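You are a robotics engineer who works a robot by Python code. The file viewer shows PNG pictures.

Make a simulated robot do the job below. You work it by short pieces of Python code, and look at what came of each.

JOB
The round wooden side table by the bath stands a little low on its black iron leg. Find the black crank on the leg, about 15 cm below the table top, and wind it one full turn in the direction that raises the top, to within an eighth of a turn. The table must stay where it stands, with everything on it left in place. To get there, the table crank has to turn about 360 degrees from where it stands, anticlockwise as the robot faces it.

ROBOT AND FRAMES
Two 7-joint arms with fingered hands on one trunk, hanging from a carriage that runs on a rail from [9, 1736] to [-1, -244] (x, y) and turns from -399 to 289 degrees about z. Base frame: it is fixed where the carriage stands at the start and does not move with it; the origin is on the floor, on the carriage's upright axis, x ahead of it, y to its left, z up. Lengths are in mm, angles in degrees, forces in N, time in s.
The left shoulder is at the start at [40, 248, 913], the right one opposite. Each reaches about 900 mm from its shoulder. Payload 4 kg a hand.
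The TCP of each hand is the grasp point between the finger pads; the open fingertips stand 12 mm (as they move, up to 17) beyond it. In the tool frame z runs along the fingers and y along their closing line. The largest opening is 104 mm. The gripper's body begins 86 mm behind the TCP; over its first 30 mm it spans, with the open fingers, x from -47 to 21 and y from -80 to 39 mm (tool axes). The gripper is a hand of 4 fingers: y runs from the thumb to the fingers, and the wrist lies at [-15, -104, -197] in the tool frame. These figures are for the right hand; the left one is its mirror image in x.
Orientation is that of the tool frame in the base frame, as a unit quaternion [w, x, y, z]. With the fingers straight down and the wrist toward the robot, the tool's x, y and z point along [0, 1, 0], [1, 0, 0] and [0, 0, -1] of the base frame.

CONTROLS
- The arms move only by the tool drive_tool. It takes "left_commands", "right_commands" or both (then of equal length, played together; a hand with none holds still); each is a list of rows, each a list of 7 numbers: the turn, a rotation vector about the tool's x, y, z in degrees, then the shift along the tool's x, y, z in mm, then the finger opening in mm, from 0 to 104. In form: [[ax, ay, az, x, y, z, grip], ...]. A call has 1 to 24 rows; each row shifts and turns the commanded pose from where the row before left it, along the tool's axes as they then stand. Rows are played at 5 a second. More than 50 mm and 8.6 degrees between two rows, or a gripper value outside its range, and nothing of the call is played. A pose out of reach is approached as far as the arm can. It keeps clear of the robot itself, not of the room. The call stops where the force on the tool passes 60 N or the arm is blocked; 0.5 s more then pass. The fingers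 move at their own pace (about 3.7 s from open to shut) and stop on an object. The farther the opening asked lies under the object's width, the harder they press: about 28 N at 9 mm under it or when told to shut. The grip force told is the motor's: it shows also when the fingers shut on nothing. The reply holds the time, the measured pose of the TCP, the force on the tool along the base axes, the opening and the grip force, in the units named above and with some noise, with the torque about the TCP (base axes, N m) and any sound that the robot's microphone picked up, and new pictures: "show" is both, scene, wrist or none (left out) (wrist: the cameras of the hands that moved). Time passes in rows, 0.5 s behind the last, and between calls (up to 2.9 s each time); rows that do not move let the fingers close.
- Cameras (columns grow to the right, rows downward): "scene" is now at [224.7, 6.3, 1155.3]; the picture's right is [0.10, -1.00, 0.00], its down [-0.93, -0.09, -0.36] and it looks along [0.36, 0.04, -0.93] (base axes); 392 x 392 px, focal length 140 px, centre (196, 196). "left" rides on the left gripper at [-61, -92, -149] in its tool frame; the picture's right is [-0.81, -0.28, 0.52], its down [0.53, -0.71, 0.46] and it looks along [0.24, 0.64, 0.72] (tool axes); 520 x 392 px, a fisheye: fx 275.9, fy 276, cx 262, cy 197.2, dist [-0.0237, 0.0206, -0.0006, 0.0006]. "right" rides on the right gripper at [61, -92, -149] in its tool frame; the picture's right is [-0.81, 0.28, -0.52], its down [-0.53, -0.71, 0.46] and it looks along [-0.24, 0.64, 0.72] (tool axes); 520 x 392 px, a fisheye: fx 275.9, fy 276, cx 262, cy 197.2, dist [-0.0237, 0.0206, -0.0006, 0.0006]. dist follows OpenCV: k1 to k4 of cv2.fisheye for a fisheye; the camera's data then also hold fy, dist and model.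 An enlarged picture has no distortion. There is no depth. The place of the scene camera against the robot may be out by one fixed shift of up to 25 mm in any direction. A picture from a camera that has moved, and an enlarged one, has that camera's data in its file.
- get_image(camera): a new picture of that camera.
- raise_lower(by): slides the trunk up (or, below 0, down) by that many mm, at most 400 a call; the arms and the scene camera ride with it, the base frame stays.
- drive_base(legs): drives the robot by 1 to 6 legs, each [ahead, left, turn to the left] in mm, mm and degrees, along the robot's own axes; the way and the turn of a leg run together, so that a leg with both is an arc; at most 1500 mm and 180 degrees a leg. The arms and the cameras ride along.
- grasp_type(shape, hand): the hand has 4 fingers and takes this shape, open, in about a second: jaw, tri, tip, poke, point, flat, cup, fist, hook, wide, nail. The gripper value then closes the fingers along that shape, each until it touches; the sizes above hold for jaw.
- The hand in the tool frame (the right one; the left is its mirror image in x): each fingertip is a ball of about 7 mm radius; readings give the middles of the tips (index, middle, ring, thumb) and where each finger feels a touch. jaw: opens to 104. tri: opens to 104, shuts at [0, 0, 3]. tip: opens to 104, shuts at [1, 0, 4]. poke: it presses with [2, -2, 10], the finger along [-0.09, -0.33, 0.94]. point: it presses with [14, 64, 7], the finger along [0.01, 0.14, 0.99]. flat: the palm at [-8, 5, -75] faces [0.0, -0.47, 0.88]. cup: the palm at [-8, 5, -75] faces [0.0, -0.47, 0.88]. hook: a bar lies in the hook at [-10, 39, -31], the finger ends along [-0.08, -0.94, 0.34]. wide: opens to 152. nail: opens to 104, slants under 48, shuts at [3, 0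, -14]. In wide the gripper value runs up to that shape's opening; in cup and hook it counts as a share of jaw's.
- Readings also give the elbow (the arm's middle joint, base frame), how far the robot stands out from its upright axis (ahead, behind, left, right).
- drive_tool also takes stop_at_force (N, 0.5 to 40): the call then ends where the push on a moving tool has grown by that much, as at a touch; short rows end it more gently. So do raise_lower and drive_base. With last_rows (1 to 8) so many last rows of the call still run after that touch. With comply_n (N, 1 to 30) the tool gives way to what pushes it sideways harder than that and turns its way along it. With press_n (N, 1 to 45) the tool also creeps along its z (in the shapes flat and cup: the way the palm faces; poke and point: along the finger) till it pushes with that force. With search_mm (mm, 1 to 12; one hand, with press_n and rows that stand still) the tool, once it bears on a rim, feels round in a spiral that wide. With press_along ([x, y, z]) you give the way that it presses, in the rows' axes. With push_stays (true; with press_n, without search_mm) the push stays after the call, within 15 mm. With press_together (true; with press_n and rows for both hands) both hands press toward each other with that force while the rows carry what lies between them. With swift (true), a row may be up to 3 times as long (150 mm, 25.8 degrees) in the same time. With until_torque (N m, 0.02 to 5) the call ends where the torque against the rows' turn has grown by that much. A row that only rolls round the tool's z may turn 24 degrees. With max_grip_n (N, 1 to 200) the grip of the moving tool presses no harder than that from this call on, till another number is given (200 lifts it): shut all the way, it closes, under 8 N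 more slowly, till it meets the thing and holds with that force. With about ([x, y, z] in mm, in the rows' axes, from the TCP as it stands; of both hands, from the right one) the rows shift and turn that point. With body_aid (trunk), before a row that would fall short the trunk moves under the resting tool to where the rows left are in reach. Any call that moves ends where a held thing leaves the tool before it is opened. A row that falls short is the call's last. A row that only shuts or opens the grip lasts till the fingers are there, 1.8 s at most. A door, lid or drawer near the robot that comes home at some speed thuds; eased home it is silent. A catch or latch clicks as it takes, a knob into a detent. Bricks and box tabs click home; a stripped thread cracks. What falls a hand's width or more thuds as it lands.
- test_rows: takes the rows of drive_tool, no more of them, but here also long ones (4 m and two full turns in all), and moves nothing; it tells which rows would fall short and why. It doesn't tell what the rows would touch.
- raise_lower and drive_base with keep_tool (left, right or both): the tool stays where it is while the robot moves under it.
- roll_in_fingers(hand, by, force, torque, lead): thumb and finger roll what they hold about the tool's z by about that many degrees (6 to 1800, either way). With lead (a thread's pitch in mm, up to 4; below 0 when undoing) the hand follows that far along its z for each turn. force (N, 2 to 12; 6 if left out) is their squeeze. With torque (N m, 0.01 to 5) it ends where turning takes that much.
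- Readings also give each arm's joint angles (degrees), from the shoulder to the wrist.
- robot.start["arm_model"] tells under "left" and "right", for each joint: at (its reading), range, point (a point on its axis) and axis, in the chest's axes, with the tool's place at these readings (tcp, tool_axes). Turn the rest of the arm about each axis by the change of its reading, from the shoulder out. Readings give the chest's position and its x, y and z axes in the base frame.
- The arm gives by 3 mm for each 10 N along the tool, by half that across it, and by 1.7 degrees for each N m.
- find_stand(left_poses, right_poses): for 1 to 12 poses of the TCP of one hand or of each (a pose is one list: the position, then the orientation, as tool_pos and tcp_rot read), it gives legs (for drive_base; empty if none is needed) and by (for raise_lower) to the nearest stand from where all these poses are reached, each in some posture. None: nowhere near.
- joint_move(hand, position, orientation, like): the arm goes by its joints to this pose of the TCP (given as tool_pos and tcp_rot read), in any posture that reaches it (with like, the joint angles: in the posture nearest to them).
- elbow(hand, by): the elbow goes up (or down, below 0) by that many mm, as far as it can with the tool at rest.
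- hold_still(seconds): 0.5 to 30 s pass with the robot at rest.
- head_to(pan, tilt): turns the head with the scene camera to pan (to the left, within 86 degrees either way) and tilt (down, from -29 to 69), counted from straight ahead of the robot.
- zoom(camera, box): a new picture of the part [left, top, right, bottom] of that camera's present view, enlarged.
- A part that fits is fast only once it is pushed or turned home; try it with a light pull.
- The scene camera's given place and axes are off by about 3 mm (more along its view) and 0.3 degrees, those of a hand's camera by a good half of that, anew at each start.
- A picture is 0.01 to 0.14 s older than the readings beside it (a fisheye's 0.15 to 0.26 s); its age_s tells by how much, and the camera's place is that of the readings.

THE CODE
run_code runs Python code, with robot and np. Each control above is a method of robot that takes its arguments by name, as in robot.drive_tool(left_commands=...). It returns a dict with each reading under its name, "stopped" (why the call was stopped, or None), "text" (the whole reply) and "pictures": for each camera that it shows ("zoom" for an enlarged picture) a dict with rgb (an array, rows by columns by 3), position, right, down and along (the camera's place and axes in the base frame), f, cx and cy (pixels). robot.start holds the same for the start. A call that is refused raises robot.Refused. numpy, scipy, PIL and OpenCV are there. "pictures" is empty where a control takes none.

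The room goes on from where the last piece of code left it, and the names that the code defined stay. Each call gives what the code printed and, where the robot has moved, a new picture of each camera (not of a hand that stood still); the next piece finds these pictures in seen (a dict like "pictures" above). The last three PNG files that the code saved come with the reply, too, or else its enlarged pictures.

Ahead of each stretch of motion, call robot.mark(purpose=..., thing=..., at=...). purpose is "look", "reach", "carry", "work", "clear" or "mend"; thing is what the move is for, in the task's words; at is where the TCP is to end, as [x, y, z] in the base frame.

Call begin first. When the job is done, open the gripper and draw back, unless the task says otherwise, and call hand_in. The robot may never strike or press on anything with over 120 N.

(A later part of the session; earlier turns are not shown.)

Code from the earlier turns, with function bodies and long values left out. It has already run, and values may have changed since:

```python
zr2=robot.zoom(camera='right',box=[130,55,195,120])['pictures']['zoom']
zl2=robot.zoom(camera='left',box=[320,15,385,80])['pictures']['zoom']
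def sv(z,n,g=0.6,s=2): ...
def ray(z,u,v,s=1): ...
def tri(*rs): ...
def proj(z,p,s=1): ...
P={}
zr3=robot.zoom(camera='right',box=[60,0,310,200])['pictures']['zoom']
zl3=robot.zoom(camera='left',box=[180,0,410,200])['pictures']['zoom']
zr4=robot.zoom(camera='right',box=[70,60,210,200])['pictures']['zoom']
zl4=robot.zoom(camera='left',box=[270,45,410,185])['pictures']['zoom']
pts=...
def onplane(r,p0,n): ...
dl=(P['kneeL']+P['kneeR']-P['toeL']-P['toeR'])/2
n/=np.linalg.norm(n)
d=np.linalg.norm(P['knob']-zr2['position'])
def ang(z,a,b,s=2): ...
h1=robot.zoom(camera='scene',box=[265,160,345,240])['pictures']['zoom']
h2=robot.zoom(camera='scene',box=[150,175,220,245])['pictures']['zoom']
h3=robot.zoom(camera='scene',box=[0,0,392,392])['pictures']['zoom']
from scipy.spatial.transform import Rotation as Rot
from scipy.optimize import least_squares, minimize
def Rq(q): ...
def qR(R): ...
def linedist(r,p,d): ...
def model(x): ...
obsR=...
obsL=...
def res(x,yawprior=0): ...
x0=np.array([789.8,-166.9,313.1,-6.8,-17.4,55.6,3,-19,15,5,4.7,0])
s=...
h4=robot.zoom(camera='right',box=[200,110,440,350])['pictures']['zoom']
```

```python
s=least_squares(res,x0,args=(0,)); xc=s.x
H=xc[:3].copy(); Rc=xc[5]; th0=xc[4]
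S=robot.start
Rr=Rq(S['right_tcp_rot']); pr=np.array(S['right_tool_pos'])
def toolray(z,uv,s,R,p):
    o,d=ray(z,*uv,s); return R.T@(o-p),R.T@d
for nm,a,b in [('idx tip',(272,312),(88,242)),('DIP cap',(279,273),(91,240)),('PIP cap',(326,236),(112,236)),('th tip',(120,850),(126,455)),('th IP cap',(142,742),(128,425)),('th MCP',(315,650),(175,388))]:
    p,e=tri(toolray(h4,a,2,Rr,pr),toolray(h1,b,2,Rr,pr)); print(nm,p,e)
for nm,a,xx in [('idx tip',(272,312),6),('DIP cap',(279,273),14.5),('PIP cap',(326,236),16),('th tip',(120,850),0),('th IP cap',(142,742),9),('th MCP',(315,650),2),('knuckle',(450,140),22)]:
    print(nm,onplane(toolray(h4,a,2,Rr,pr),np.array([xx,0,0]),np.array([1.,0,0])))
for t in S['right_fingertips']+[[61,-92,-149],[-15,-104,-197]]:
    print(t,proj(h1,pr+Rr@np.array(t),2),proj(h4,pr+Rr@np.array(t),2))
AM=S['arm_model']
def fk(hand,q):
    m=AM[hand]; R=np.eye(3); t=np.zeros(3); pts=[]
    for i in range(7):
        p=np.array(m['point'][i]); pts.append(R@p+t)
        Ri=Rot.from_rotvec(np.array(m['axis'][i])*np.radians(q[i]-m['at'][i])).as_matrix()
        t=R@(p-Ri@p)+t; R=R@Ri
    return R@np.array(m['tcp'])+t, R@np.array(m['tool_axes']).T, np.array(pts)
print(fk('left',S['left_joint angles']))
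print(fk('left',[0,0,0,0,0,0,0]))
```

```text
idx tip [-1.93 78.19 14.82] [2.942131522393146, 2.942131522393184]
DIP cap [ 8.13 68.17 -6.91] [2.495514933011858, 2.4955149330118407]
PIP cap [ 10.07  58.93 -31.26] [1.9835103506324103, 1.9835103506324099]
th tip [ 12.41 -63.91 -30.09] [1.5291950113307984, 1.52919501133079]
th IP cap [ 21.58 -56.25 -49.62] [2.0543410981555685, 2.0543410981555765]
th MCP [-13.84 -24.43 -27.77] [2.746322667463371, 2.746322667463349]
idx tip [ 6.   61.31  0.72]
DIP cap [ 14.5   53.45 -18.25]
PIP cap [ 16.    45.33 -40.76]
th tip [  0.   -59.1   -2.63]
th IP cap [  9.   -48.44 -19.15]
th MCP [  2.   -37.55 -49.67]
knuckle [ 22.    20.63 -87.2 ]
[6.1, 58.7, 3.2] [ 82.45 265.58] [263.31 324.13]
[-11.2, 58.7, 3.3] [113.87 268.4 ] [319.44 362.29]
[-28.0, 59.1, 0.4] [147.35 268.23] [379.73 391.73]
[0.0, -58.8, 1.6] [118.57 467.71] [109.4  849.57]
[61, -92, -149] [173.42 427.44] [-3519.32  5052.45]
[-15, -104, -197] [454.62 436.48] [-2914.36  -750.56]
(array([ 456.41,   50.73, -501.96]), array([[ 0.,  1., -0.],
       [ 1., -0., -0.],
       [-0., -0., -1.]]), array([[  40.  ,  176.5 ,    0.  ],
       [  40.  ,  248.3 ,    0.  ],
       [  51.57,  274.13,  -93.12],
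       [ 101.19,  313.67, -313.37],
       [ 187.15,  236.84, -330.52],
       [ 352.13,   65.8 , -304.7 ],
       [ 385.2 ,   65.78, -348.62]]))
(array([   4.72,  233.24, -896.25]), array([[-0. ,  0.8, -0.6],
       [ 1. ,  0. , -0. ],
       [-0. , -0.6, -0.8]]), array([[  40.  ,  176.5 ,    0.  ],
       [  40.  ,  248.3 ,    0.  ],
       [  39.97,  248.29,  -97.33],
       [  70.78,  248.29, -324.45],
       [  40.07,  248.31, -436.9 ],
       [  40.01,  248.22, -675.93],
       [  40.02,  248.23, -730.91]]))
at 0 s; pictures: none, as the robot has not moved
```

```python
def seg(a,b,ra,rb,n):
    return [list(np.array(a)+(np.array(b)-np.array(a))*t)+[ra+(rb-ra)*t] for t in np.linspace(0,1,n)]
idx=seg([14,63,0],[14,60,-20],7,8.5,4)+seg([14,60,-20],[14,50,-43],8.5,10,4)[1:]+seg([14,50,-43],[10,22,-76],10,13,4)[1:]
rest=seg([-11,24,-74],[-11,31,-30],12,10,4)+seg([-11,31,-30],[-11,0,-25],10,9,3)+seg([-32,20,-78],[-30,24,-35],13,10,4)+seg([-30,24,-35],[-28,-3,-30],10,9,3)
rest+=seg([3,-25,-85],[2,-25,-45],20,13,3)+seg([2,-25,-45],[0,0,-20],13,8,4)
for xx in (3,-27): rest+=seg([xx,15,-88],[xx,-32,-110],20,22,4)
rest+=seg([-15,-50,-125],[-15,-71,-153],38,42,2)+[[-15,-104,-197,58],[64,-100,-158,22]]
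HS={'right':np.array(idx+rest,float)}; HS['left']=HS['right']*[-1,1,1,1]; NI=len(idx)
prof=np.array([[801,430],[800.5,307],[795.6,291],[776,282],[759,272.5],[743,256],[731.5,238],[723,217],[717,190],[713,150],[712,100],[717,30],[694,8],[694,0],[740,0],[745,150],[770,220],[830,250],[830,430]])
def polyd(P2,poly):
    a=poly;b=np.roll(poly,-1,0);ab=b-a
    ap=P2[:,None,:]-a[None]; t=np.clip((ap*ab).sum(-1)/(ab*ab).sum(-1),0,1)
    d=np.linalg.norm(ap-t[...,None]*ab,axis=-1).min(1)
    c=((a[None,:,1]>P2[:,None,1])!=(b[None,:,1]>P2[:,None,1]))&(P2[:,None,0]<a[None,:,0]+(P2[:,None,1]-a[None,:,1])*ab[None,:,0]/(ab[None,:,1]+1e-9))
    return np.where(c.sum(1)%2==1,-d,d)
def comb(a,b): return np.where((a>0)&(b>0),np.hypot(a,b),np.maximum(a,b))
def d_leg(Q):
    yc=-129.4+(796.8-Q[:,0])*0.1195
    return comb(polyd(Q[:,[0,2]],prof),np.abs(Q[:,1]-yc)-12)
def d_top(Q): return comb(np.hypot(Q[:,0]-866,Q[:,1]+137)-200,np.abs(Q[:,2]-441)-14)
def ev(th): return np.array([0,-np.cos(np.radians(th)),np.sin(np.radians(th))])
X=np.array([1.,0,0])
def d_seg(Q,a,b):
    t=np.clip((Q-a)@(b-a)/((b-a)@(b-a)),0,1); return np.linalg.norm(Q-a-t[:,None]*(b-a),axis=1)
def d_hub(Q):
    r=np.hypot(Q[:,1]-H[1],Q[:,2]-H[2]); return np.minimum(comb(r-13,H[0]-Q[:,0]),comb(r-17.5,H[0]+12-Q[:,0]))
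def d_arm(Q,th): return d_seg(Q,H+2.7*X,H+2.7*X+ev(th)*Rc)-5.3
def d_knob(Q,th):
    k=H+ev(th)*Rc
    return np.minimum(d_seg(Q,k+2.7*X,k-24.2*X)-4.8,np.linalg.norm(Q-(k-24.2*X),axis=1)-7.4)
def orient(hand,yaw,pitch,roll):
    # hand axis (0,.6,.8) points along yaw/pitch(down); roll 0 = palm down, + = thumb side up
    B=np.array([[0,0.6017,0.7987],[1,0,0],[0,0.7987,-0.6017]]); B/=np.linalg.norm(B,axis=1)[:,None]
    sg=1 if hand=='right' else -1
    return Rot.from_euler('ZYX',[yaw,pitch,sg*roll],degrees=True).as_matrix()@B
def rad(ph,r0=40,r1=25):
    w=np.interp(ph,[-60,60,195,250,320,400],[0,0,1,1,0,0]); w=w*w*(3-2*w)
    return r0+(r1-r0)*w
def evalo(hand,R,r0=40,verbose=False):
    Sx=HS[hand]; off=(Sx[:,:3]-Sx[0,:3])@R.T; out=[]
    for ph in np.arange(-36,326,12):
        r=rad(ph,r0); tip=H+2.7*X+ev(ph)*r; Q=tip+off; th=ph+np.degrees(np.arcsin(12.3/r))
        out.append([ph,r,(d_leg(Q)-Sx[:,3]).min(),(d_top(Q)-Sx[:,3]).min(),(d_hub(Q)-Sx[:,3]).min(),(d_knob(Q,th)-Sx[:,3])[:NI].min(),(d_arm(Q,th)-Sx[:,3])[:NI].min(),(np.minimum(d_knob(Q,th),d_arm(Q,th))-Sx[:,3])[NI:].min(),(d_leg(Q)-Sx[:,3])[NI:].min()])
    out=np.array(out)
    if verbose: print(out)
    return out[:,2:].min(0),off[-2]
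print('leg top hub knob-idx arm-idx crank-fist leg-fist | wrist off | finger dir')
for hand,yaws,rolls in (('left',(0,15,30),(70,90,110,130)),('right',(-15,0,15),(90,130,170))):
  for yaw in yaws:
    for pitch in (12,20):
      for roll in rolls:
        R=orient(hand,yaw,pitch,roll); c,w=evalo(hand,R)
        print(hand,yaw,pitch,roll,c.round(0),w.round(0),(R@[0,0.14,0.99]).round(2))
```

```text
leg top hub knob-idx arm-idx crank-fist leg-fist | wrist off | finger dir
left 0 12 70 [  2.  38.   4. -11.  -3.   9.   7.] [-259.   -4.   22.] [ 0.82 -0.45 -0.34]
left 0 12 90 [ 2. 38.  5. -8. -2.  9. 17.] [-258.  -15.   25.] [ 0.86 -0.48 -0.18]
left 0 12 110 [ 2. 34.  5. -4. -2.  4. 24.] [-257.  -24.   32.] [ 0.89 -0.45 -0.02]
left 0 12 130 [ 2. 25.  5. -0. -1.  1. 32.] [-255.  -30.   41.] [ 0.92 -0.37  0.12]
left 0 20 70 [  2.  20.   3. -13.  -3.  15.  14.] [-253.   -4.   58.] [ 0.77 -0.45 -0.45]
left 0 20 90 [  2.  19.   4. -11.  -3.  10.  21.] [-252.  -15.   61.] [ 0.82 -0.48 -0.3 ]
left 0 20 110 [ 2. 15.  5. -8. -2.  4. 28.] [-250.  -24.   67.] [ 0.88 -0.45 -0.14]
left 0 20 130 [ 2. 10.  5. -3. -1.  1. 35.] [-247.  -30.   76.] [ 0.93 -0.37 -0.01]
left 15 12 70 [ 2. 38.  3. -7. -1.  6. 17.] [-249.  -71.   22.] [ 0.91 -0.23 -0.34]
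left 15 12 90 [ 2. 39.  5. -4. -1.  0. 24.] [-246.  -81.   25.] [ 0.95 -0.25 -0.18]
left 15 12 110 [ 2. 34.  5. -0. -0. -3. 31.] [-242.  -90.   32.] [ 0.98 -0.21 -0.02]
left 15 12 130 [ 2. 25.  5.  4. -0. -2. 38.] [-238.  -95.   41.] [ 0.99 -0.12  0.12]
left 15 20 70 [  2.  20.   3. -11.  -2.   7.  23.] [-244.  -69.   58.] [ 0.86 -0.24 -0.45]
left 15 20 90 [ 2. 20.  4. -7. -1.  2. 29.] [-240.  -80.   61.] [ 0.92 -0.25 -0.3 ]
left 15 20 110 [ 2. 16.  5. -3. -0. -1. 35.] [-235.  -88.   67.] [ 0.97 -0.21 -0.14]
left 15 20 130 [ 2. 10.  5.  1. -0. -1. 41.] [-230.  -93.   76.] [ 0.99 -0.12 -0.01]
left 30 12 70 [ 2. 39.  3. -7. -1. -2. 26.] [-222. -133.   22.] [ 0.94  0.02 -0.34]
left 30 12 90 [ 2. 39.  4. -3. -0. -5. 31.] [-216. -142.   25.] [ 0.98  0.01 -0.18]
left 30 12 110 [ 2. 34.  5. -1. -0. -3. 37.] [-210. -149.   32.] [ 1.    0.05 -0.02]
left 30 12 130 [ 2. 25.  4. -2. -0.  1. 43.] [-206. -153.   41.] [0.98 0.14 0.12]
left 30 20 70 [  2.  20.   2. -10.  -2.  -1.  30.] [-217. -130.   58.] [ 0.89 -0.01 -0.45]
left 30 20 90 [ 2. 19.  3. -7. -1. -3. 35.] [-211. -139.   61.] [ 0.95 -0.01 -0.3 ]
left 30 20 110 [ 2. 15.  4. -4. -0. -1. 41.] [-204. -146.   67.] [ 0.99  0.05 -0.14]
left 30 20 130 [ 2. 10.  4. -4. -0.  3. 45.] [-199. -149.   76.] [ 0.99  0.14 -0.01]
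right -15 12 90 [-4. 35.  3. -4. -1.  1. -4.] [-246.   81.   25.] [ 0.95  0.25 -0.18]
right -15 12 130 [-6. 23.  5.  2. -0. -5. -6.] [-238.   95.   41.] [0.99 0.12 0.12]
right -15 12 170 [ 2.  2.  5.  5. -1. -2. 10.] [-234.   95.   63.] [ 0.94 -0.17  0.28]
right -15 20 90 [ 2. 15.  3. -7. -1.  3.  3.] [-240.   80.   61.] [ 0.92  0.25 -0.3 ]
right -15 20 130 [ 1.  1.  4.  0. -0. -4.  1.] [-230.   93.   76.] [ 0.99  0.12 -0.01]
right -15 20 170 [  2. -18.   5.   2.  -0.   0.  14.] [-223.   92.   97.] [ 0.97 -0.17  0.15]
right 0 12 90 [  2.  37.   2. -10.  -2.   9.   5.] [-258.   15.   25.] [ 0.86  0.48 -0.18]
right 0 12 130 [ 2. 25.  3. -5. -1.  2.  4.] [-255.   30.   41.] [0.92 0.37 0.12]
right 0 12 170 [ 2.  4.  5.  3. -1. -1. 16.] [-250.   31.   63.] [0.95 0.08 0.28]
right 0 20 90 [  2.  17.   1. -11.  -3.  13.  12.] [-252.   15.   61.] [ 0.82  0.48 -0.3 ]
right 0 20 130 [ 2.  8.  3. -6. -1.  2. 10.] [-247.   30.   76.] [ 0.93  0.37 -0.01]
right 0 20 170 [ 2. -8.  5.  2. -0. -1. 20.] [-239.   31.   97.] [0.99 0.08 0.15]
right 15 12 90 [  2.  39.  -1. -13.  -4.  10.  15.] [-253.  -52.   25.] [ 0.7   0.69 -0.18]
right 15 12 130 [  2.  25.   1. -12.  -3.  11.  14.] [-254.  -37.   41.] [0.79 0.6  0.12]
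right 15 12 170 [ 2.  4.  3. -4. -2.  3. 24.] [-250.  -35.   63.] [0.9  0.33 0.28]
right 15 20 90 [  2.  20.  -1. -12.  -4.  11.  20.] [-247.  -51.   61.] [ 0.67  0.68 -0.3 ]
right 15 20 130 [  2.  10.   1. -13.  -3.   9.  19.] [-246.  -35.   76.] [ 0.8   0.6  -0.01]
right 15 20 170 [ 2. -6.  3. -5. -1.  1. 27.] [-239.  -32.   97.] [0.93 0.34 0.15]
at 0 s; pictures: none, as the robot has not moved
```

```python
def chest(y,head,z=879): return np.array([0.5,y,z]),Rot.from_euler('z',head,degrees=True).as_matrix()
def ik(hand,p,R,C,q0,w=0.02):
    pc=C[1].T@(p-C[0]); Rc_=C[1].T@R; rg=np.array(AM[hand]['range'])
    def f(q):
        a,b,_=fk(hand,q); return np.r_[a-pc,300*Rot.from_matrix(b@Rc_.T).as_rotvec(),w*(q-q0)]
    s=least_squares(f,np.clip(q0,rg[:,0]+2.1,rg[:,1]-2.1),bounds=(rg[:,0]+2,rg[:,1]-2))
    return s.x,np.linalg.norm(s.fun[:6])
TIP=np.array([-14,63,0.])
Rw=orient('left',10,17,110); print(evalo('left',Rw,verbose=True))
qL=np.array(S['left_joint angles']); qRr=np.array(S['right_joint angles'])
for head,y in ((-30,-200),(-40,-150),(-40,-220),(-50,-100),(-50,-200),(-60,-100),(-60,-200)):
    C=chest(y,head); sh=C[0]+C[1]@[40,248.3,0]; ds=[]
    for ph in range(-40,330,20):
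        tip=H+2.7*X+ev(ph)*rad(ph); p=tip-Rw@TIP; ds.append(np.linalg.norm(p+Rw@[15,-104,-197]-sh))
    q,e=ik('left',H+2.7*X+ev(-42)*40-Rw@TIP,Rw,C,qL)
    q2,e2=ik('right',pr,Rr,C,qRr)
    q3,e3=ik('left',np.array(S['left_tool_pos']),Rr,C,qL)
    print(head,y,round(max(ds)),q.round(0),round(e,1),'| R keep',q2.round(0),round(e2,1),'| L keep',q3.round(0),round(e3,1))
poses=[list(map(float,H+2.7*X+ev(ph)*40-Rw@TIP))+qR(Rw) for ph in range(0,360,45)]
r=robot.find_stand(left_poses=poses); print(r['text'])
g=robot.zoom(camera='scene',box=[250,60,392,260])['pictures']['zoom']; sv(g,'g',0.9,2)
g2=robot.zoom(camera='right',box=[260,0,480,160])['pictures']['zoom']; sv(g2,'g2',1.3,2)
```

```text
[[-36.    40.    47.88  68.31  17.22   7.48  -0.     5.71  78.68]
 [-24.    40.    53.49  69.03  17.06   6.93  -0.     8.58  84.24]
 [-12.    40.    58.27  69.72  17.08   5.71  -0.    11.62  88.47]
 [  0.    40.    59.7   63.7   17.28   4.35  -0.01  14.66  91.57]
 [ 12.    40.    58.86  55.48  17.35   2.89  -0.28  17.6   93.5 ]
 [ 24.    40.    56.36  47.43  17.35   1.37  -0.49  20.33  94.23]
 [ 36.    40.    52.33  39.91  17.35  -0.14  -0.63  22.81  92.69]
 [ 48.    40.    46.96  33.27  17.35  -1.56  -0.7   24.96  87.96]
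 [ 60.    40.    40.45  27.89  17.35  -2.81  -0.69  26.75  82.38]
 [ 72.    39.67  32.9   24.43  17.04  -3.46  -0.6   28.34  76.18]
 [ 84.    38.75  24.98  23.44  16.19  -3.22  -0.44  29.96  69.91]
 [ 96.    37.37  17.49  23.66  14.94  -2.18  -0.2   31.63  64.18]
 [108.    35.66  11.13  25.8   13.4   -0.45  -0.    33.3   59.42]
 [120.    33.74   6.46  29.67  11.72   1.85   0.    33.59  55.82]
 [132.    31.75   3.75  34.72  10.02   4.58  -0.    31.43  53.34]
 [144.    29.8    2.65  40.42   8.42   7.58  -0.    29.8   49.17]
 [156.    28.03   2.37  46.3    7.05  10.69  -0.    28.91  43.87]
 [168.    26.56   2.32  49.68   5.98  13.69  -0.    28.73  39.45]
 [180.    25.51   2.33  49.77   5.28  16.34   0.    29.06  35.96]
 [192.    25.02   2.4   49.98   4.96  18.18   0.    29.6   33.35]
 [204.    25.     1.55  50.35   4.95  19.44  -0.    26.84  31.69]
 [216.    25.     1.97  51.16   4.95  20.62   0.    22.78  31.54]
 [228.    25.     4.09  52.39   4.95  21.68  -0.    18.52  33.05]
 [240.    25.     6.56  53.87   4.95  21.68  -0.    14.18  36.  ]
 [252.    25.04   9.9   55.46   4.97  21.65   0.     9.97  39.99]
 [264.    26.56  13.27  57.33   5.98  20.04  -0.     5.67  44.27]
 [276.    29.67  18.15  59.73   8.32  16.88   0.     1.8   49.54]
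 [288.    33.46  25.01  62.52  11.47  13.22   0.    -0.21  55.95]
 [300.    37.03  33.14  65.22  14.63   9.99   0.     0.54  63.7 ]
 [312.    39.46  41.22  67.26  16.85   7.92   0.     3.03  71.81]
 [324.    40.    47.88  68.31  17.22   7.48   0.     5.71  78.68]]
(array([ 1.55, 23.44,  4.95, -3.46, -0.7 , -0.21, 31.54]), array([-245.06,  -67.45,   54.18]))
-30 -200 712 [36. -4. 25. 10. 40. 41. 67.] 28.8 | R keep [ 28.  -5. -43.  79.   7. -67.  15.] 0.0 | L keep [  2.  98. -68. 130.  -9. -52. 126.] 0.0
-40 -150 702 [35. -1. 27. 10. 45. 45. 66.] 20.6 | R keep [ 34. -11. -44.  68.  12. -63.   6.] 0.0 | L keep [ -0.  99. -72. 134. -12. -60. 138.] 0.0
-40 -220 679 [29.  2. 25. 17. 46. 42. 70.] 0.2 | R keep [ 31. -16. -47.  68.   6. -64.  12.] 0.0 | L keep [  2. 105. -84. 131. -24. -53. 149.] 0.0
-50 -100 696 [34.  3. 30. 10. 50. 48. 66.] 14.7 | R keep [ 41. -20. -42.  50.  18. -56.  -6.] 0.0 | L keep [ -4.  98. -75. 137. -13. -68. 147.] 0.0
-50 -200 661 [19. -2. 41. 37. 44. 34. 63.] 0.0 | R keep [ 41. -21. -60.  55.  18. -57.  13.] 0.0 | L keep [ -5. 105. -89. 132. -30. -61. 164.] 0.0
-60 -100 671 [24.  3. 42. 28. 51. 43. 62.] 0.1 | R keep [ 63. -21. -90.  42.  59. -40.   9.] 18.3 | L keep [ -8. 101. -84. 137. -20. -72. 164.] 0.0
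-60 -200 642 [13. -3. 54. 49. 43. 29. 63.] 0.0 | R keep [ 57. -21. -90.  55.  42. -45.  26.] 30.0 | L keep [  31.  108. -134.  130.  -38.  -62.  170.] 0.1
legs: None
by: None
at 0 s; pictures: scene, g.png, g2.png
```

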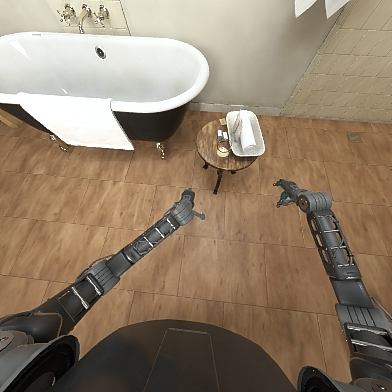

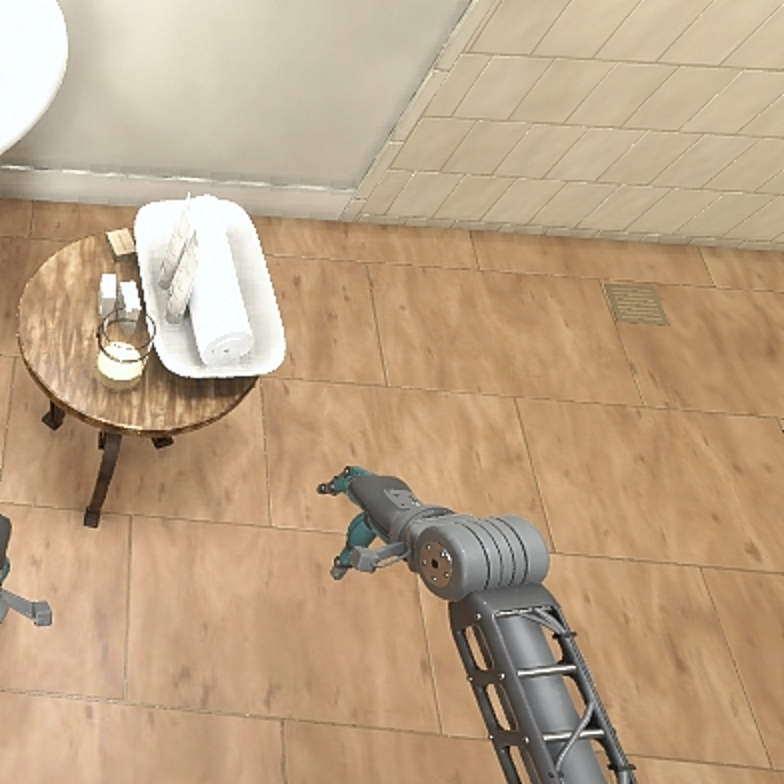

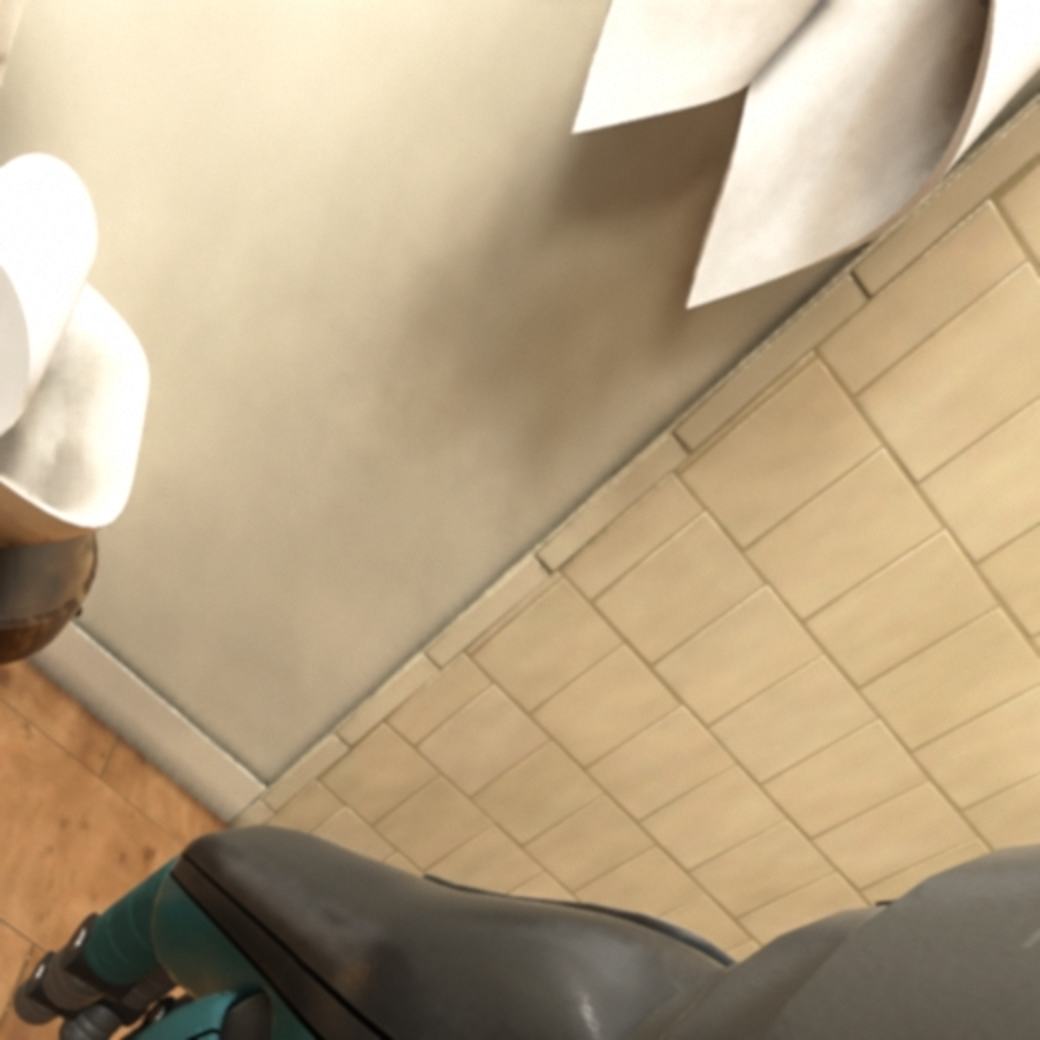

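```python
def rows_to(p0,R0,poses,grip=104):
    rows=[];p=np.array(p0,float);R=R0
    for p1,R1 in poses:
        rows.append([float(v) for v in np.r_[np.degrees(Rot.from_matrix(R.T@R1).as_rotvec()),R.T@(p1-p),grip]]); p,R=p1,R1
    return rows
pl=np.array(S['left_tool_pos']);Rl=Rq(S['left_tcp_rot'])
C=chest(-210,-62); C0=chest(1,0,914)
def eq(p,R): return C0[0]+C[1].T@(p-C[0]),C[1].T@R
ps=[eq(H-100*X+ev(-42)*40-Rw@TIP,Rw)]+[eq(H+2.7*X+ev(ph)*rad(ph)-Rw@TIP,Rw) for ph in range(-42,330,30)]
print(robot.test_rows(left_commands=rows_to(pl,Rl,ps))['text'])
for h1_ in (0,-10,-20,-30):
    Ca=chest(-210,h1_); p=Ca[0]+Ca[1]@(pl-C0[0]); R=Ca[1]@Rl; q=qL.copy()
    for hd in np.linspace(h1_,-62,12): q,e=ik('left',p,R,chest(-210,hd),q)
    print(h1_,p,q.round(0),e,C[0]+C[1]@fk('left',q)[2][3])
    print(robot.test_rows(left_commands=rows_to(pl,Rl,[eq(p,R)]+ps))['text'])
```

```text
left hand would fall short: row 1, 2, 3, 4, 5, 6, 7, 8, 9, 10, 11, 12, 13, 14 (row 1: joint 7 at its end (1 is at the shoulder); short by 238.0 mm and 72.0 degrees; another posture of the arm reaches the last pose; with body_aid the robot looks for a place from which the rows are in reach)
left fingertips at the last pose, as now bent (base frame): [[368.0, 701.0, 317.0], [372.0, 696.0, 301.0], [372.0, 688.0, 286.0], [434.0, 616.0, 363.0]]
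0 [ 456.4 -160.3  375.8] [-64.  27.   9. 133. -19. -64.  91.] 0.0050135906529948475 [257.82 158.36 725.98]
left hand would fall short: row 2, 3, 4, 5, 6, 7, 8, 9, 10, 11, 12, 13, 14, 15 (row 2: the arm would meet the robot's body; short by 76.0 mm and 38.0 degrees; another posture of the arm reaches the last pose; with body_aid the robot looks for a place from which the rows are in reach)
left fingertips at the last pose, as now bent (base frame): [[367.0, 701.0, 317.0], [372.0, 696.0, 301.0], [372.0, 688.0, 286.0], [434.0, 616.0, 363.0]]
-10 [ 458.1  -240.22  375.8 ] [-51.  35.   0. 131. -16. -69.  87.] 0.0015179972442162881 [317.3  123.61 688.41]
left hand would fall short: row 2, 3, 4, 5, 6, 7, 8, 9, 10, 11, 12, 13, 14, 15 (row 2: joint 7 at its end (1 is at the shoulder); short by 72.0 mm and 42.0 degrees; another posture of the arm reaches the last pose; with body_aid the robot looks for a place from which the rows are in reach)
left fingertips at the last pose, as now bent (base frame): [[368.0, 701.0, 317.0], [372.0, 696.0, 301.0], [372.0, 688.0, 286.0], [434.0, 616.0, 363.0]]
-20 [ 445.9  -319.22  375.8 ] [-36.  37. -10. 127. -14. -72.  79.] 0.0011774100052974702 [346.83  75.08 648.91]
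left hand would fall short: row 2, 3, 4, 5, 6, 7, 8, 9, 10, 11, 12, 13, 14, 15 (row 2: joint 7 at its end (1 is at the shoulder); short by 84.0 mm and 46.0 degrees; another posture of the arm reaches the last pose; with body_aid the robot looks for a place from which the rows are in reach)
left fingertips at the last pose, as now bent (base frame): [[368.0, 701.0, 317.0], [372.0, 696.0, 301.0], [372.0, 688.0, 286.0], [434.0, 616.0, 363.0]]
-30 [ 420.17 -394.91  375.8 ] [-22.  35. -20. 123. -13. -74.  71.] 0.00073913778243775 [358.01  20.   614.78]
left hand would fall short: row 2, 3, 4, 5, 6, 7, 8, 9, 10, 11, 12, 13, 14, 15 (row 2: joint 7 at its end (1 is at the shoulder); short by 107.0 mm and 51.0 degrees; another posture of the arm reaches the last pose; with body_aid the robot looks for a place from which the rows are in reach)
left fingertips at the last pose, as now bent (base frame): [[368.0, 701.0, 317.0], [372.0, 696.0, 301.0], [372.0, 688.0, 286.0], [434.0, 616.0, 363.0]]
at 0 s; pictures: scene
```

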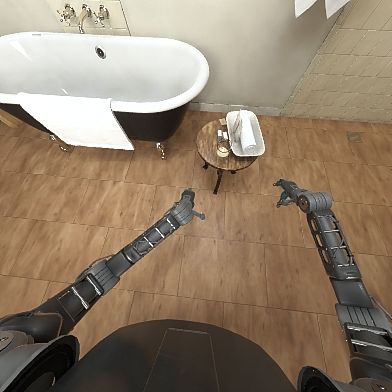

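```python
robot.mark(purpose="look",thing="free space beside the side table",at=[float(v) for v in pl])
r=robot.head_to(pan=-50,tilt=62)
sv(r['pictures']['scene'],'s1',0.9,2)
sc=r['pictures']['scene']
for hd in (0,-20,-40,-62):
    Cc=chest(-210,hd); p=Cc[0]+Cc[1]@(np.array([600,-400,460.])-C0[0]); print(p,proj(sc,p,2),proj(sc,p*[1,1,0],2))
```

```text
[ 600. -611.  425.] [408.41 319.99] [403.83 381.8 ]
[ 426.7  -791.86  425.  ] [479.44 314.14] [455.26 376.99]
[ 201.99 -902.53  425.  ] [553.64 327.43] [508.   387.86]
[ -72.11 -927.59  425.  ] [639.33 366.33] [565.38 418.69]
at 2 s; pictures: scene, s1.png
```

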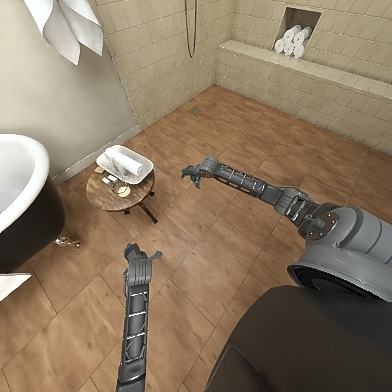

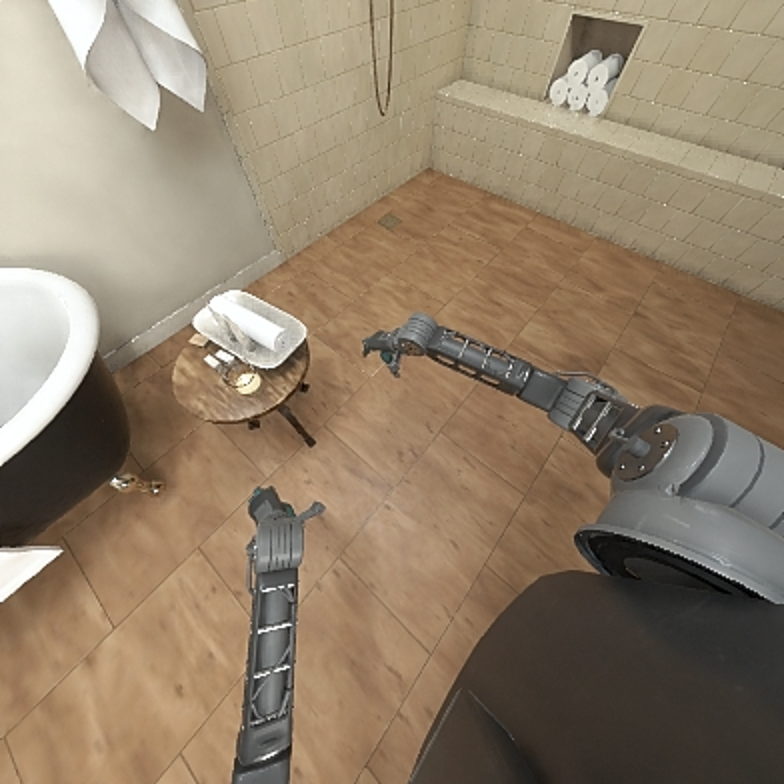

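```python
def simjoint(q0,q1,C,n=11):
    for t in np.linspace(0,1,n):
        a,b,pts=fk('left',q0+(q1-q0)*t); p=C[0]+C[1]@a; R=C[1]@b; Sx=HS['left']; Q=p+Sx[:,:3]@R.T
        print(round(t,2),(p+R@TIP).round(0),'top',round((d_top(Q)-Sx[:,3]).min()),'leg',round((d_leg(Q)-Sx[:,3]).min()),'elbow',pts[3].round(0))
for y,hd in ((-210,-62),(-160,-65),(-230,-56)):
    C=chest(y,hd); sh=C[0]+C[1]@[40,248.3,0]
    print(y,hd,max(np.linalg.norm(H+2.7*X+ev(ph)*rad(ph)+Rw@([15,-104,-197]-TIP)-sh) for ph in range(-40,330,10)))
    tip0=H+ev(-44)*40-70*(Rw@[0,0.14,0.99])
    q1,e=ik('left',tip0-Rw@TIP,Rw,C,np.array([0,10,40,70,40,20,70.]));print(q1,e)
    simjoint(qL,q1,C)
```

```text
-210 -62 636.8726221406091
[  1.42 -14.07  54.76  68.26  47.81  25.21  60.74] 0.005457245878639398
0.0 [ 277. -651.  377.] top 488 leg 668 elbow [ 101.  314. -313.]
0.1 [ 314. -691.  395.] top 455 leg 637 elbow [ 102.  301. -316.]
0.2 [ 363. -720.  416.] top 416 leg 599 elbow [ 101.  289. -317.]
0.3 [ 426. -732.  436.] top 371 leg 553 elbow [ 100.  278. -319.]
0.4 [ 499. -724.  451.] top 322 leg 503 elbow [  98.  266. -320.]
0.5 [ 578. -691.  457.] top 271 leg 449 elbow [  95.  255. -321.]
0.6 [ 654. -631.  449.] top 221 leg 397 elbow [  91.  243. -322.]
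0.7 [ 716. -544.  426.] top 176 leg 349 elbow [  85.  232. -322.]
0.8 [ 755. -434.  389.] top 96 leg 266 elbow [  80.  220. -322.]
0.9 [ 759. -308.  342.] top 67 leg 163 elbow [  73.  207. -322.]
1.0 [ 722. -175.  292.] top 99 leg 52 elbow [  66.  194. -320.]
-160 -65 643.3698840029901
[  4.95 -14.45  55.96  65.84  48.93  28.61  58.02] 0.005545060342484927
0.0 [ 253. -615.  377.] top 484 leg 660 elbow [ 101.  314. -313.]
0.1 [ 290. -660.  397.] top 451 leg 629 elbow [ 104.  301. -315.]
0.2 [ 340. -694.  422.] top 411 leg 591 elbow [ 105.  289. -317.]
0.3 [ 404. -712.  445.] top 367 leg 546 elbow [ 106.  277. -318.]
0.4 [ 480. -708.  464.] top 318 leg 496 elbow [ 106.  266. -319.]
0.5 [ 562. -679.  472.] top 267 leg 443 elbow [ 105.  254. -319.]
0.6 [ 643. -622.  465.] top 217 leg 391 elbow [ 102.  242. -320.]
0.7 [ 710. -538.  441.] top 173 leg 345 elbow [  99.  231. -320.]
0.8 [ 752. -430.  401.] top 90 leg 262 elbow [  95.  218. -320.]
0.9 [ 758. -305.  349.] top 62 leg 160 elbow [  90.  205. -319.]
1.0 [ 722. -175.  292.] top 99 leg 52 elbow [  85.  192. -318.]
-230 -56 642.5376410025175
[  1.95 -13.51  50.06  66.54  45.77  24.82  61.47] 0.004561725972822349
0.0 [ 321. -640.  377.] top 462 leg 642 elbow [ 101.  314. -313.]
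0.1 [ 360. -675.  393.] top 427 leg 608 elbow [ 102.  301. -316.]
0.2 [ 409. -699.  412.] top 387 leg 568 elbow [ 102.  289. -317.]
0.3 [ 468. -707.  430.] top 343 leg 523 elbow [ 101.  278. -319.]
0.4 [ 536. -696.  444.] top 295 leg 474 elbow [  99.  266. -320.]
0.5 [ 607. -661.  449.] top 247 leg 423 elbow [  96.  255. -321.]
0.6 [ 674. -602.  442.] top 201 leg 375 elbow [  93.  244. -322.]
0.7 [ 729. -518.  422.] top 152 leg 331 elbow [  88.  232. -322.]
0.8 [ 760. -415.  387.] top 79 leg 249 elbow [  83.  220. -322.]
0.9 [ 760. -297.  342.] top 65 leg 152 elbow [  77.  208. -321.]
1.0 [ 722. -175.  292.] top 99 leg 52 elbow [  71.  195. -320.]
at 2 s; pictures: none, as the robot has not moved
```

```python
C=chest(-210,-62)
for q0 in ([-64,27,9,133,-19,-64,91],[-51,35,0,131,-16,-69,87]):
    q0=np.array(q0,float)
    for like in ([0,10,40,70,40,20,70.],[-10,30,10,70,40,20,90.]):
        q1,e=ik('left',tip0-Rw@TIP,Rw,C,np.array(like));print(q1,e)
        simjoint(q0,q1,C,6)
# elbow families at the kept pose
p=np.array([456.4,-160.3,375.8])
for like in ([0,15,-44,100,-11,-70,49],[-20,60,-30,130,-11,-70,120],[0,100,-70,130,-11,-60,150]):
    q0,e=ik('left',p,Rl,C,np.array(like,float)); print('start',q0,e)
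    q1,e=ik('left',tip0-Rw@TIP,Rw,C,np.array([0,10,40,70,40,20,70.]))
    simjoint(q0,q1,C,6)
# family at the work pose
pw=H+2.7*X+ev(-44)*40-Rw@TIP
for j3 in (-30,-10,10,30,50):
    pc=C[1].T@(pw-C[0]); Rc_=C[1].T@Rw
    f=lambda q:np.r_[fk('left',q)[0]-pc,300*Rot.from_matrix(fk('left',q)[1]@Rc_.T).as_rotvec(),q[2]-j3]
    print(least_squares(f,[13,-3,54,49,43,29,63]).x.round(0))
```

```text
[  1.42 -14.07  54.76  68.26  47.81  25.21  60.74] 0.005457245878639398
0.0 [ 518. -176.  375.] top 147 leg 255 elbow [-205.  400. -153.]
0.2 [ 599. -223.  354.] top 85 leg 197 elbow [-178.  362. -214.]
0.4 [ 681. -252.  364.] top 25 leg 160 elbow [-132.  322. -267.]
0.6 [ 747. -243.  380.] top -7 leg 104 elbow [ -73.  280. -304.]
0.8 [ 771. -203.  363.] top 27 leg 62 elbow [  -5.  237. -323.]
1.0 [ 722. -175.  292.] top 99 leg 52 elbow [  66.  194. -320.]
[ -3.06 -10.44  45.86  68.25  61.9   29.53  54.16] 0.016192659176799126
0.0 [ 518. -176.  375.] top 147 leg 255 elbow [-205.  400. -153.]
0.2 [ 576. -231.  341.] top 109 leg 212 elbow [-180.  365. -210.]
0.4 [ 648. -275.  347.] top 61 leg 191 elbow [-139.  328. -260.]
0.6 [ 721. -275.  370.] top 17 leg 143 elbow [ -85.  290. -298.]
0.8 [ 759. -226.  362.] top 34 leg 87 elbow [ -22.  251. -320.]
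1.0 [ 722. -175.  292.] top 99 leg 52 elbow [  44.  211. -324.]
[  1.42 -14.07  54.76  68.26  47.81  25.21  60.74] 0.005457245878639398
0.0 [ 514. -267.  375.] top 172 leg 295 elbow [-147.  434. -191.]
0.2 [ 600. -321.  367.] top 108 leg 258 elbow [-126.  392. -241.]
0.4 [ 689. -343.  388.] top 43 leg 196 elbow [ -90.  345. -282.]
0.6 [ 763. -313.  406.] top -14 leg 142 elbow [ -43.  296. -311.]
0.8 [ 786. -240.  380.] top 11 leg 84 elbow [  11.  245. -325.]
1.0 [ 722. -175.  292.] top 99 leg 52 elbow [  66.  194. -320.]
[ -3.06 -10.44  45.86  68.25  61.9   29.53  54.16] 0.016192659176799126
0.0 [ 514. -267.  375.] top 172 leg 295 elbow [-147.  434. -191.]
0.2 [ 575. -326.  353.] top 126 leg 270 elbow [-129.  394. -237.]
0.4 [ 653. -363.  370.] top 75 leg 229 elbow [ -97.  351. -277.]
0.6 [ 733. -343.  395.] top 21 leg 177 elbow [ -56.  306. -306.]
0.8 [ 773. -263.  378.] top 20 leg 110 elbow [  -7.  259. -322.]
1.0 [ 722. -175.  292.] top 99 leg 52 elbow [  44.  211. -324.]
start [-64.    76.14  -9.1  133.01  -9.87 -76.35 138.49] 0.08696818873715943
0.0 [ 519. -174.  376.] top 146 leg 254 elbow [-21. 562. -63.]
0.2 [ 612. -267.  364.] top 82 leg 218 elbow [ -72.  525. -131.]
0.4 [ 718. -325.  406.] top 10 leg 164 elbow [ -86.  464. -210.]
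0.6 [ 809. -303.  451.] top -25 leg 99 elbow [ -59.  384. -279.]
0.8 [ 828. -221.  420.] top -32 leg 44 elbow [  -3.  291. -320.]
1.0 [ 722. -175.  292.] top 99 leg 52 elbow [  66.  194. -320.]
start [-36.15  85.86 -40.33 133.02  -6.94 -77.75 148.35] 0.008257088226522935
0.0 [ 519. -174.  376.] top 146 leg 254 elbow [ 33. 570. -49.]
0.2 [ 556. -348.  354.] top 152 leg 304 elbow [  -3.  540. -139.]
0.4 [ 650. -470.  422.] top 128 leg 299 elbow [ -13.  480. -223.]
0.6 [ 775. -457.  497.] top 64 leg 231 elbow [   1.  398. -287.]
0.8 [ 837. -318.  461.] top -25 leg 125 elbow [  31.  300. -322.]
1.0 [ 722. -175.  292.] top 99 leg 52 elbow [  66.  194. -320.]
start [ -3.65  87.19 -73.58 133.03  -6.26 -78.   150.56] 0.003610341531677932
0.0 [ 519. -174.  376.] top 146 leg 254 elbow [ 46. 571. -46.]
0.2 [ 501. -419.  358.] top 217 leg 376 elbow [  54.  538. -149.]
0.4 [ 558. -597.  463.] top 243 leg 407 elbow [  62.  476. -232.]
0.6 [ 707. -602.  565.] top 176 leg 336 elbow [  68.  394. -290.]
0.8 [ 828. -422.  510.] top 48 leg 224 elbow [  69.  298. -321.]
1.0 [ 722. -175.  292.] top 99 leg 52 elbow [  66.  194. -320.]
[  1.  35. -30.  52. 134.  63.  63.]
[ -2.  27. -10.  52. 119.  57.  57.]
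[ -2.  16.  10.  52. 101.  48.  53.]
[ 1.  7. 30. 52. 80. 38. 53.]
[ 8. -1. 50. 52. 54. 29. 60.]
at 2 s; pictures: none, as the robot has not moved
```

```python
def bow(q0,q1):
    ps=np.array([fk('left',q0+(q1-q0)*t)[0] for t in np.linspace(0,1,21)]); return d_seg(ps,ps[0],ps[-1]).max()
for y,hd in ((-210,-62),(-230,-56)):
  C=chest(y,hd)
  for tip0 in ([640,-205,285],[680,-190,290]):
    for like in ([0,10,40,70,40,20,70.],[-10,20,0,80,90,40,55.],[-10,30,-30,80,120,50,55.]):
        q1,e=ik('left',np.array(tip0)-Rw@TIP,Rw,C,np.array(like));print(y,hd,tip0,q1.round(0),round(e,2),'bow',round(bow(qL,q1)))
        simjoint(qL,q1,C,6)
```

```text
-210 -62 [640, -205, 285] [ -6. -21.  44.  73.  53.  34.  59.] 0.01 bow 232
0.0 [ 277. -651.  377.] top 488 leg 668 elbow [ 101.  314. -313.]
0.2 [ 320. -723.  417.] top 435 leg 617 elbow [  93.  280. -320.]
0.4 [ 428. -738.  456.] top 361 leg 542 elbow [  81.  248. -323.]
0.6 [ 572. -658.  450.] top 283 leg 459 elbow [  66.  217. -323.]
0.8 [ 673. -468.  382.] top 167 leg 337 elbow [  49.  185. -320.]
1.0 [ 640. -205.  285.] top 139 leg 125 elbow [  29.  152. -311.]
-210 -62 [640, -205, 285] [-18.   3.   7.  73.  96.  58.  50.] 0.0 bow 153
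0.0 [ 277. -651.  377.] top 488 leg 668 elbow [ 101.  314. -313.]
0.2 [ 244. -691.  377.] top 438 leg 618 elbow [  77.  304. -319.]
0.4 [ 307. -711.  413.] top 382 leg 556 elbow [  52.  296. -322.]
0.6 [ 460. -655.  418.] top 325 leg 480 elbow [  26.  288. -323.]
0.8 [ 611. -477.  363.] top 214 leg 364 elbow [  -2.  279. -322.]
1.0 [ 640. -205.  285.] top 139 leg 125 elbow [ -30.  271. -318.]
-210 -62 [640, -205, 285] [-15.  23. -20.  73. 121.  76.  56.] 0.0 bow 118
0.0 [ 277. -651.  377.] top 488 leg 668 elbow [ 101.  314. -313.]
0.2 [ 211. -673.  363.] top 437 leg 616 elbow [  78.  324. -315.]
0.4 [ 258. -687.  397.] top 386 leg 548 elbow [  55.  335. -314.]
0.6 [ 418. -639.  398.] top 334 leg 477 elbow [  32.  346. -311.]
0.8 [ 587. -469.  341.] top 230 leg 364 elbow [   9.  357. -306.]
1.0 [ 640. -205.  285.] top 139 leg 125 elbow [ -12.  368. -299.]
-210 -62 [680, -190, 290] [ -1. -19.  52.  72.  47.  28.  61.] 0.01 bow 252
0.0 [ 277. -651.  377.] top 488 leg 668 elbow [ 101.  314. -313.]
0.2 [ 347. -724.  422.] top 426 leg 608 elbow [  98.  283. -319.]
0.4 [ 472. -732.  460.] top 341 leg 522 elbow [  92.  254. -322.]
0.6 [ 621. -644.  455.] top 249 leg 425 elbow [  81.  225. -322.]
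0.8 [ 718. -449.  389.] top 126 leg 300 elbow [  68.  196. -320.]
1.0 [ 680. -190.  290.] top 123 leg 88 elbow [  52.  165. -315.]
-210 -62 [680, -190, 290] [-17.   7.   9.  72.  99.  55.  49.] 0.0 bow 159
0.0 [ 277. -651.  377.] top 488 leg 668 elbow [ 101.  314. -313.]
0.2 [ 255. -688.  372.] top 431 leg 611 elbow [  79.  308. -318.]
0.4 [ 326. -706.  404.] top 366 leg 542 elbow [  55.  304. -321.]
0.6 [ 485. -648.  410.] top 300 leg 457 elbow [  30.  300. -322.]
0.8 [ 643. -466.  362.] top 186 leg 336 elbow [   4.  296. -320.]
1.0 [ 680. -190.  290.] top 123 leg 88 elbow [ -23.  292. -317.]
-210 -62 [680, -190, 290] [-15.  27. -18.  72. 124.  72.  57.] 0.0 bow 121
0.0 [ 277. -651.  377.] top 488 leg 668 elbow [ 101.  314. -313.]
0.2 [ 221. -669.  356.] top 430 leg 609 elbow [  79.  328. -314.]
0.4 [ 275. -680.  384.] top 371 leg 533 elbow [  56.  343. -311.]
0.6 [ 441. -631.  385.] top 310 leg 453 elbow [  34.  358. -307.]
0.8 [ 618. -458.  336.] top 203 leg 334 elbow [  12.  372. -300.]
1.0 [ 680. -190.  290.] top 123 leg 88 elbow [  -8.  387. -291.]
-230 -56 [640, -205, 285] [ -5. -21.  42.  72.  48.  32.  61.] 0.01 bow 219
0.0 [ 321. -640.  377.] top 462 leg 642 elbow [ 101.  314. -313.]
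0.2 [ 370. -706.  414.] top 406 leg 587 elbow [  93.  280. -320.]
0.4 [ 473. -714.  450.] top 333 leg 513 elbow [  82.  248. -323.]
0.6 [ 601. -631.  445.] top 261 leg 435 elbow [  68.  216. -323.]
0.8 [ 684. -448.  381.] top 147 leg 317 elbow [  52.  184. -319.]
1.0 [ 640. -205.  285.] top 139 leg 125 elbow [  34.  151. -311.]
-230 -56 [640, -205, 285] [-16.   4.   4.  72.  94.  56.  49.] 0.0 bow 143
0.0 [ 321. -640.  377.] top 462 leg 642 elbow [ 101.  314. -313.]
0.2 [ 291. -683.  375.] top 412 leg 592 elbow [  79.  305. -319.]
0.4 [ 348. -700.  409.] top 359 leg 535 elbow [  56.  296. -322.]
0.6 [ 487. -640.  416.] top 307 leg 463 elbow [  32.  288. -323.]
0.8 [ 621. -465.  364.] top 199 leg 351 elbow [   7.  280. -323.]
1.0 [ 640. -205.  285.] top 139 leg 125 elbow [ -18.  273. -320.]
-230 -56 [640, -205, 285] [-12.  23. -23.  72. 119.  73.  55.] 0.0 bow 111
0.0 [ 321. -640.  377.] top 462 leg 642 elbow [ 101.  314. -313.]
0.2 [ 256. -670.  362.] top 414 leg 592 elbow [  81.  324. -314.]
0.4 [ 297. -682.  396.] top 366 leg 531 elbow [  61.  334. -314.]
0.6 [ 444. -630.  399.] top 320 leg 464 elbow [  41.  344. -311.]
0.8 [ 598. -461.  345.] top 217 leg 354 elbow [  21.  354. -308.]
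1.0 [ 640. -205.  285.] top 139 leg 125 elbow [   2.  365. -302.]
-230 -56 [680, -190, 290] [ -1. -19.  48.  70.  45.  28.  62.] 0.0 bow 234
0.0 [ 321. -640.  377.] top 462 leg 642 elbow [ 101.  314. -313.]
0.2 [ 392. -704.  417.] top 397 leg 578 elbow [  98.  284. -319.]
0.4 [ 509. -706.  452.] top 314 leg 493 elbow [  92.  255. -322.]
0.6 [ 642. -616.  448.] top 230 leg 404 elbow [  82.  226. -322.]
0.8 [ 724. -430.  387.] top 110 leg 281 elbow [  69.  197. -321.]
1.0 [ 680. -190.  290.] top 123 leg 88 elbow [  54.  167. -315.]
-230 -56 [680, -190, 290] [-14.   7.   6.  70.  97.  53.  49.] 0.0 bow 150
0.0 [ 321. -640.  377.] top 462 leg 642 elbow [ 101.  314. -313.]
0.2 [ 302. -680.  371.] top 405 leg 584 elbow [  81.  309. -318.]
0.4 [ 367. -694.  401.] top 343 leg 519 elbow [  60.  304. -320.]
0.6 [ 513. -632.  410.] top 283 leg 441 elbow [  38.  300. -322.]
0.8 [ 654. -454.  364.] top 171 leg 323 elbow [  15.  296. -321.]
1.0 [ 680. -190.  290.] top 123 leg 88 elbow [  -9.  292. -319.]
-230 -56 [680, -190, 290] [-11.  26. -21.  70. 121.  70.  55.] 0.0 bow 115
0.0 [ 321. -640.  377.] top 462 leg 642 elbow [ 101.  314. -313.]
0.2 [ 266. -666.  356.] top 407 leg 585 elbow [  82.  328. -313.]
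0.4 [ 314. -676.  384.] top 351 leg 516 elbow [  63.  342. -311.]
0.6 [ 467. -622.  388.] top 296 leg 441 elbow [  45.  355. -308.]
0.8 [ 629. -450.  342.] top 191 leg 325 elbow [  27.  369. -302.]
1.0 [ 680. -190.  290.] top 123 leg 88 elbow [   9.  383. -295.]
at 2 s; pictures: none, as the robot has not moved
```

```python
tipA=np.array([680,-190,290.]); pA=tipA-Rw@TIP
robot.mark(purpose="reach",thing="table crank",at=[float(v) for v in pA])
r=robot.raise_lower(by=-35); print(r['stopped'],r['chest position'])
r=robot.drive_base(legs=[[0,-220,0],[0,0,-60]]); print(r['stopped'],r['robot x, y, heading'])
r=robot.grasp_type(shape='point',hand='left')
r=robot.head_to(pan=60,tilt=62); print(r['text'])
last=r
```

```text
None [-0.5, -0.4, 878.2]
None [-1.0, -222.1, -61.5]
clock: 11.2
left_tool_pos: [261.0, -597.4, 376.4]
left_tcp_rot: [0.0, 0.969, 0.246, 0.001]
left_contact_force: [-0.1, 0.9, 0.5]
left_moment: [0.01, -0.01, 0.0]
left_width: 95.7
left_finger_force: 0.2
left_shape: point
left_fingertips: [[-15.0, 62.2, 0.2], [9.7, -7.6, -58.2], [25.4, -9.9, -63.3], [-18.7, 31.6, -27.0]]
left_joint angles: [7.0, 15.4, -44.3, 102.2, -11.3, -70.7, 49.2]
left_elbow: [322.7, -161.2, 564.5]
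right_tool_pos: [-89.6, -872.5, 426.1]
right_tcp_rot: [-0.001, 0.969, 0.246, 0.001]
right_contact_force: [-0.4, 0.2, 0.5]
right_moment: [-0.01, -0.03, 0.01]
right_width: 103.9
right_finger_force: 0.0
right_shape: jaw
right_fingertips: [[6.1, 58.7, 3.2], [-11.2, 58.7, 3.3], [-28.0, 59.1, 0.4], [0.0, -58.8, 1.6]]
right_joint angles: [1.3, 41.3, -8.5, 98.7, 32.2, -56.2, 14.7]
right_elbow: [-367.8, -506.3, 631.4]
trunk travel left (down, up): [-1.0, 762.0]
robot x, y, heading: [-1.0, -222.1, -61.5]
stands out: [605.0, 94.0, 386.0, 535.0]
chest position: [-2.0, -220.1, 878.7]
chest axes: [[0.4771, -0.8788, 0.0], [0.8788, 0.4771, 0.0], [0.0, 0.0, 1.0]]
head pan, tilt: [60.1, 62.0]
at 11 s; pictures: scene, right, left
```

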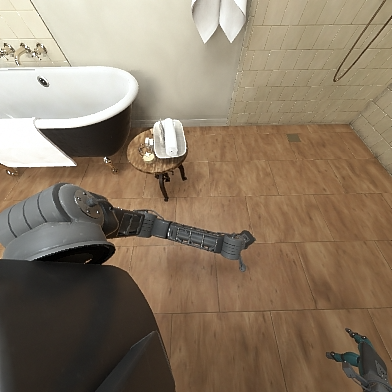

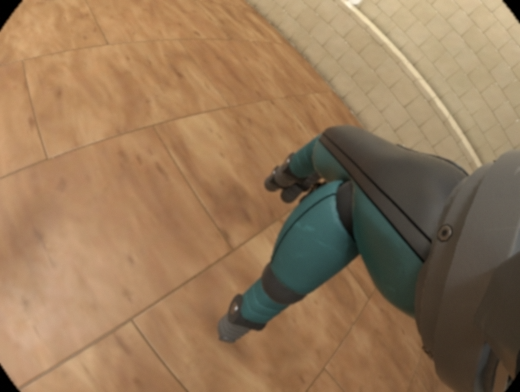

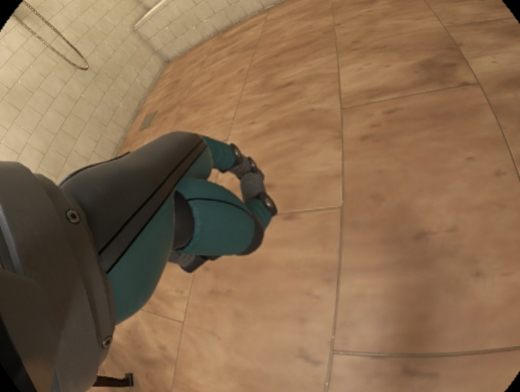

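```python
a=robot.zoom(camera='left',box=[150,120,310,280])['pictures']['zoom']; sv(a,'a',0.6,2)
b=robot.zoom(camera='scene',box=[215,215,275,275])['pictures']['zoom']; sv(b,'b',0.7,2)
pl=np.array(last['left_tool_pos']);Rl=Rq(last['left_tcp_rot'])
for t in last['left_fingertips']: print(t,proj(a,pl+Rl@np.array(t),2))
```

```text
[-15.0, 62.2, 0.2] [721.34 370.83]
[9.7, -7.6, -58.2] [348.33 722.92]
[25.4, -9.9, -63.3] [169.53 816.38]
[-18.7, 31.6, -27.0] [694.15 409.75]
at 11 s; pictures: a.png, b.png
```

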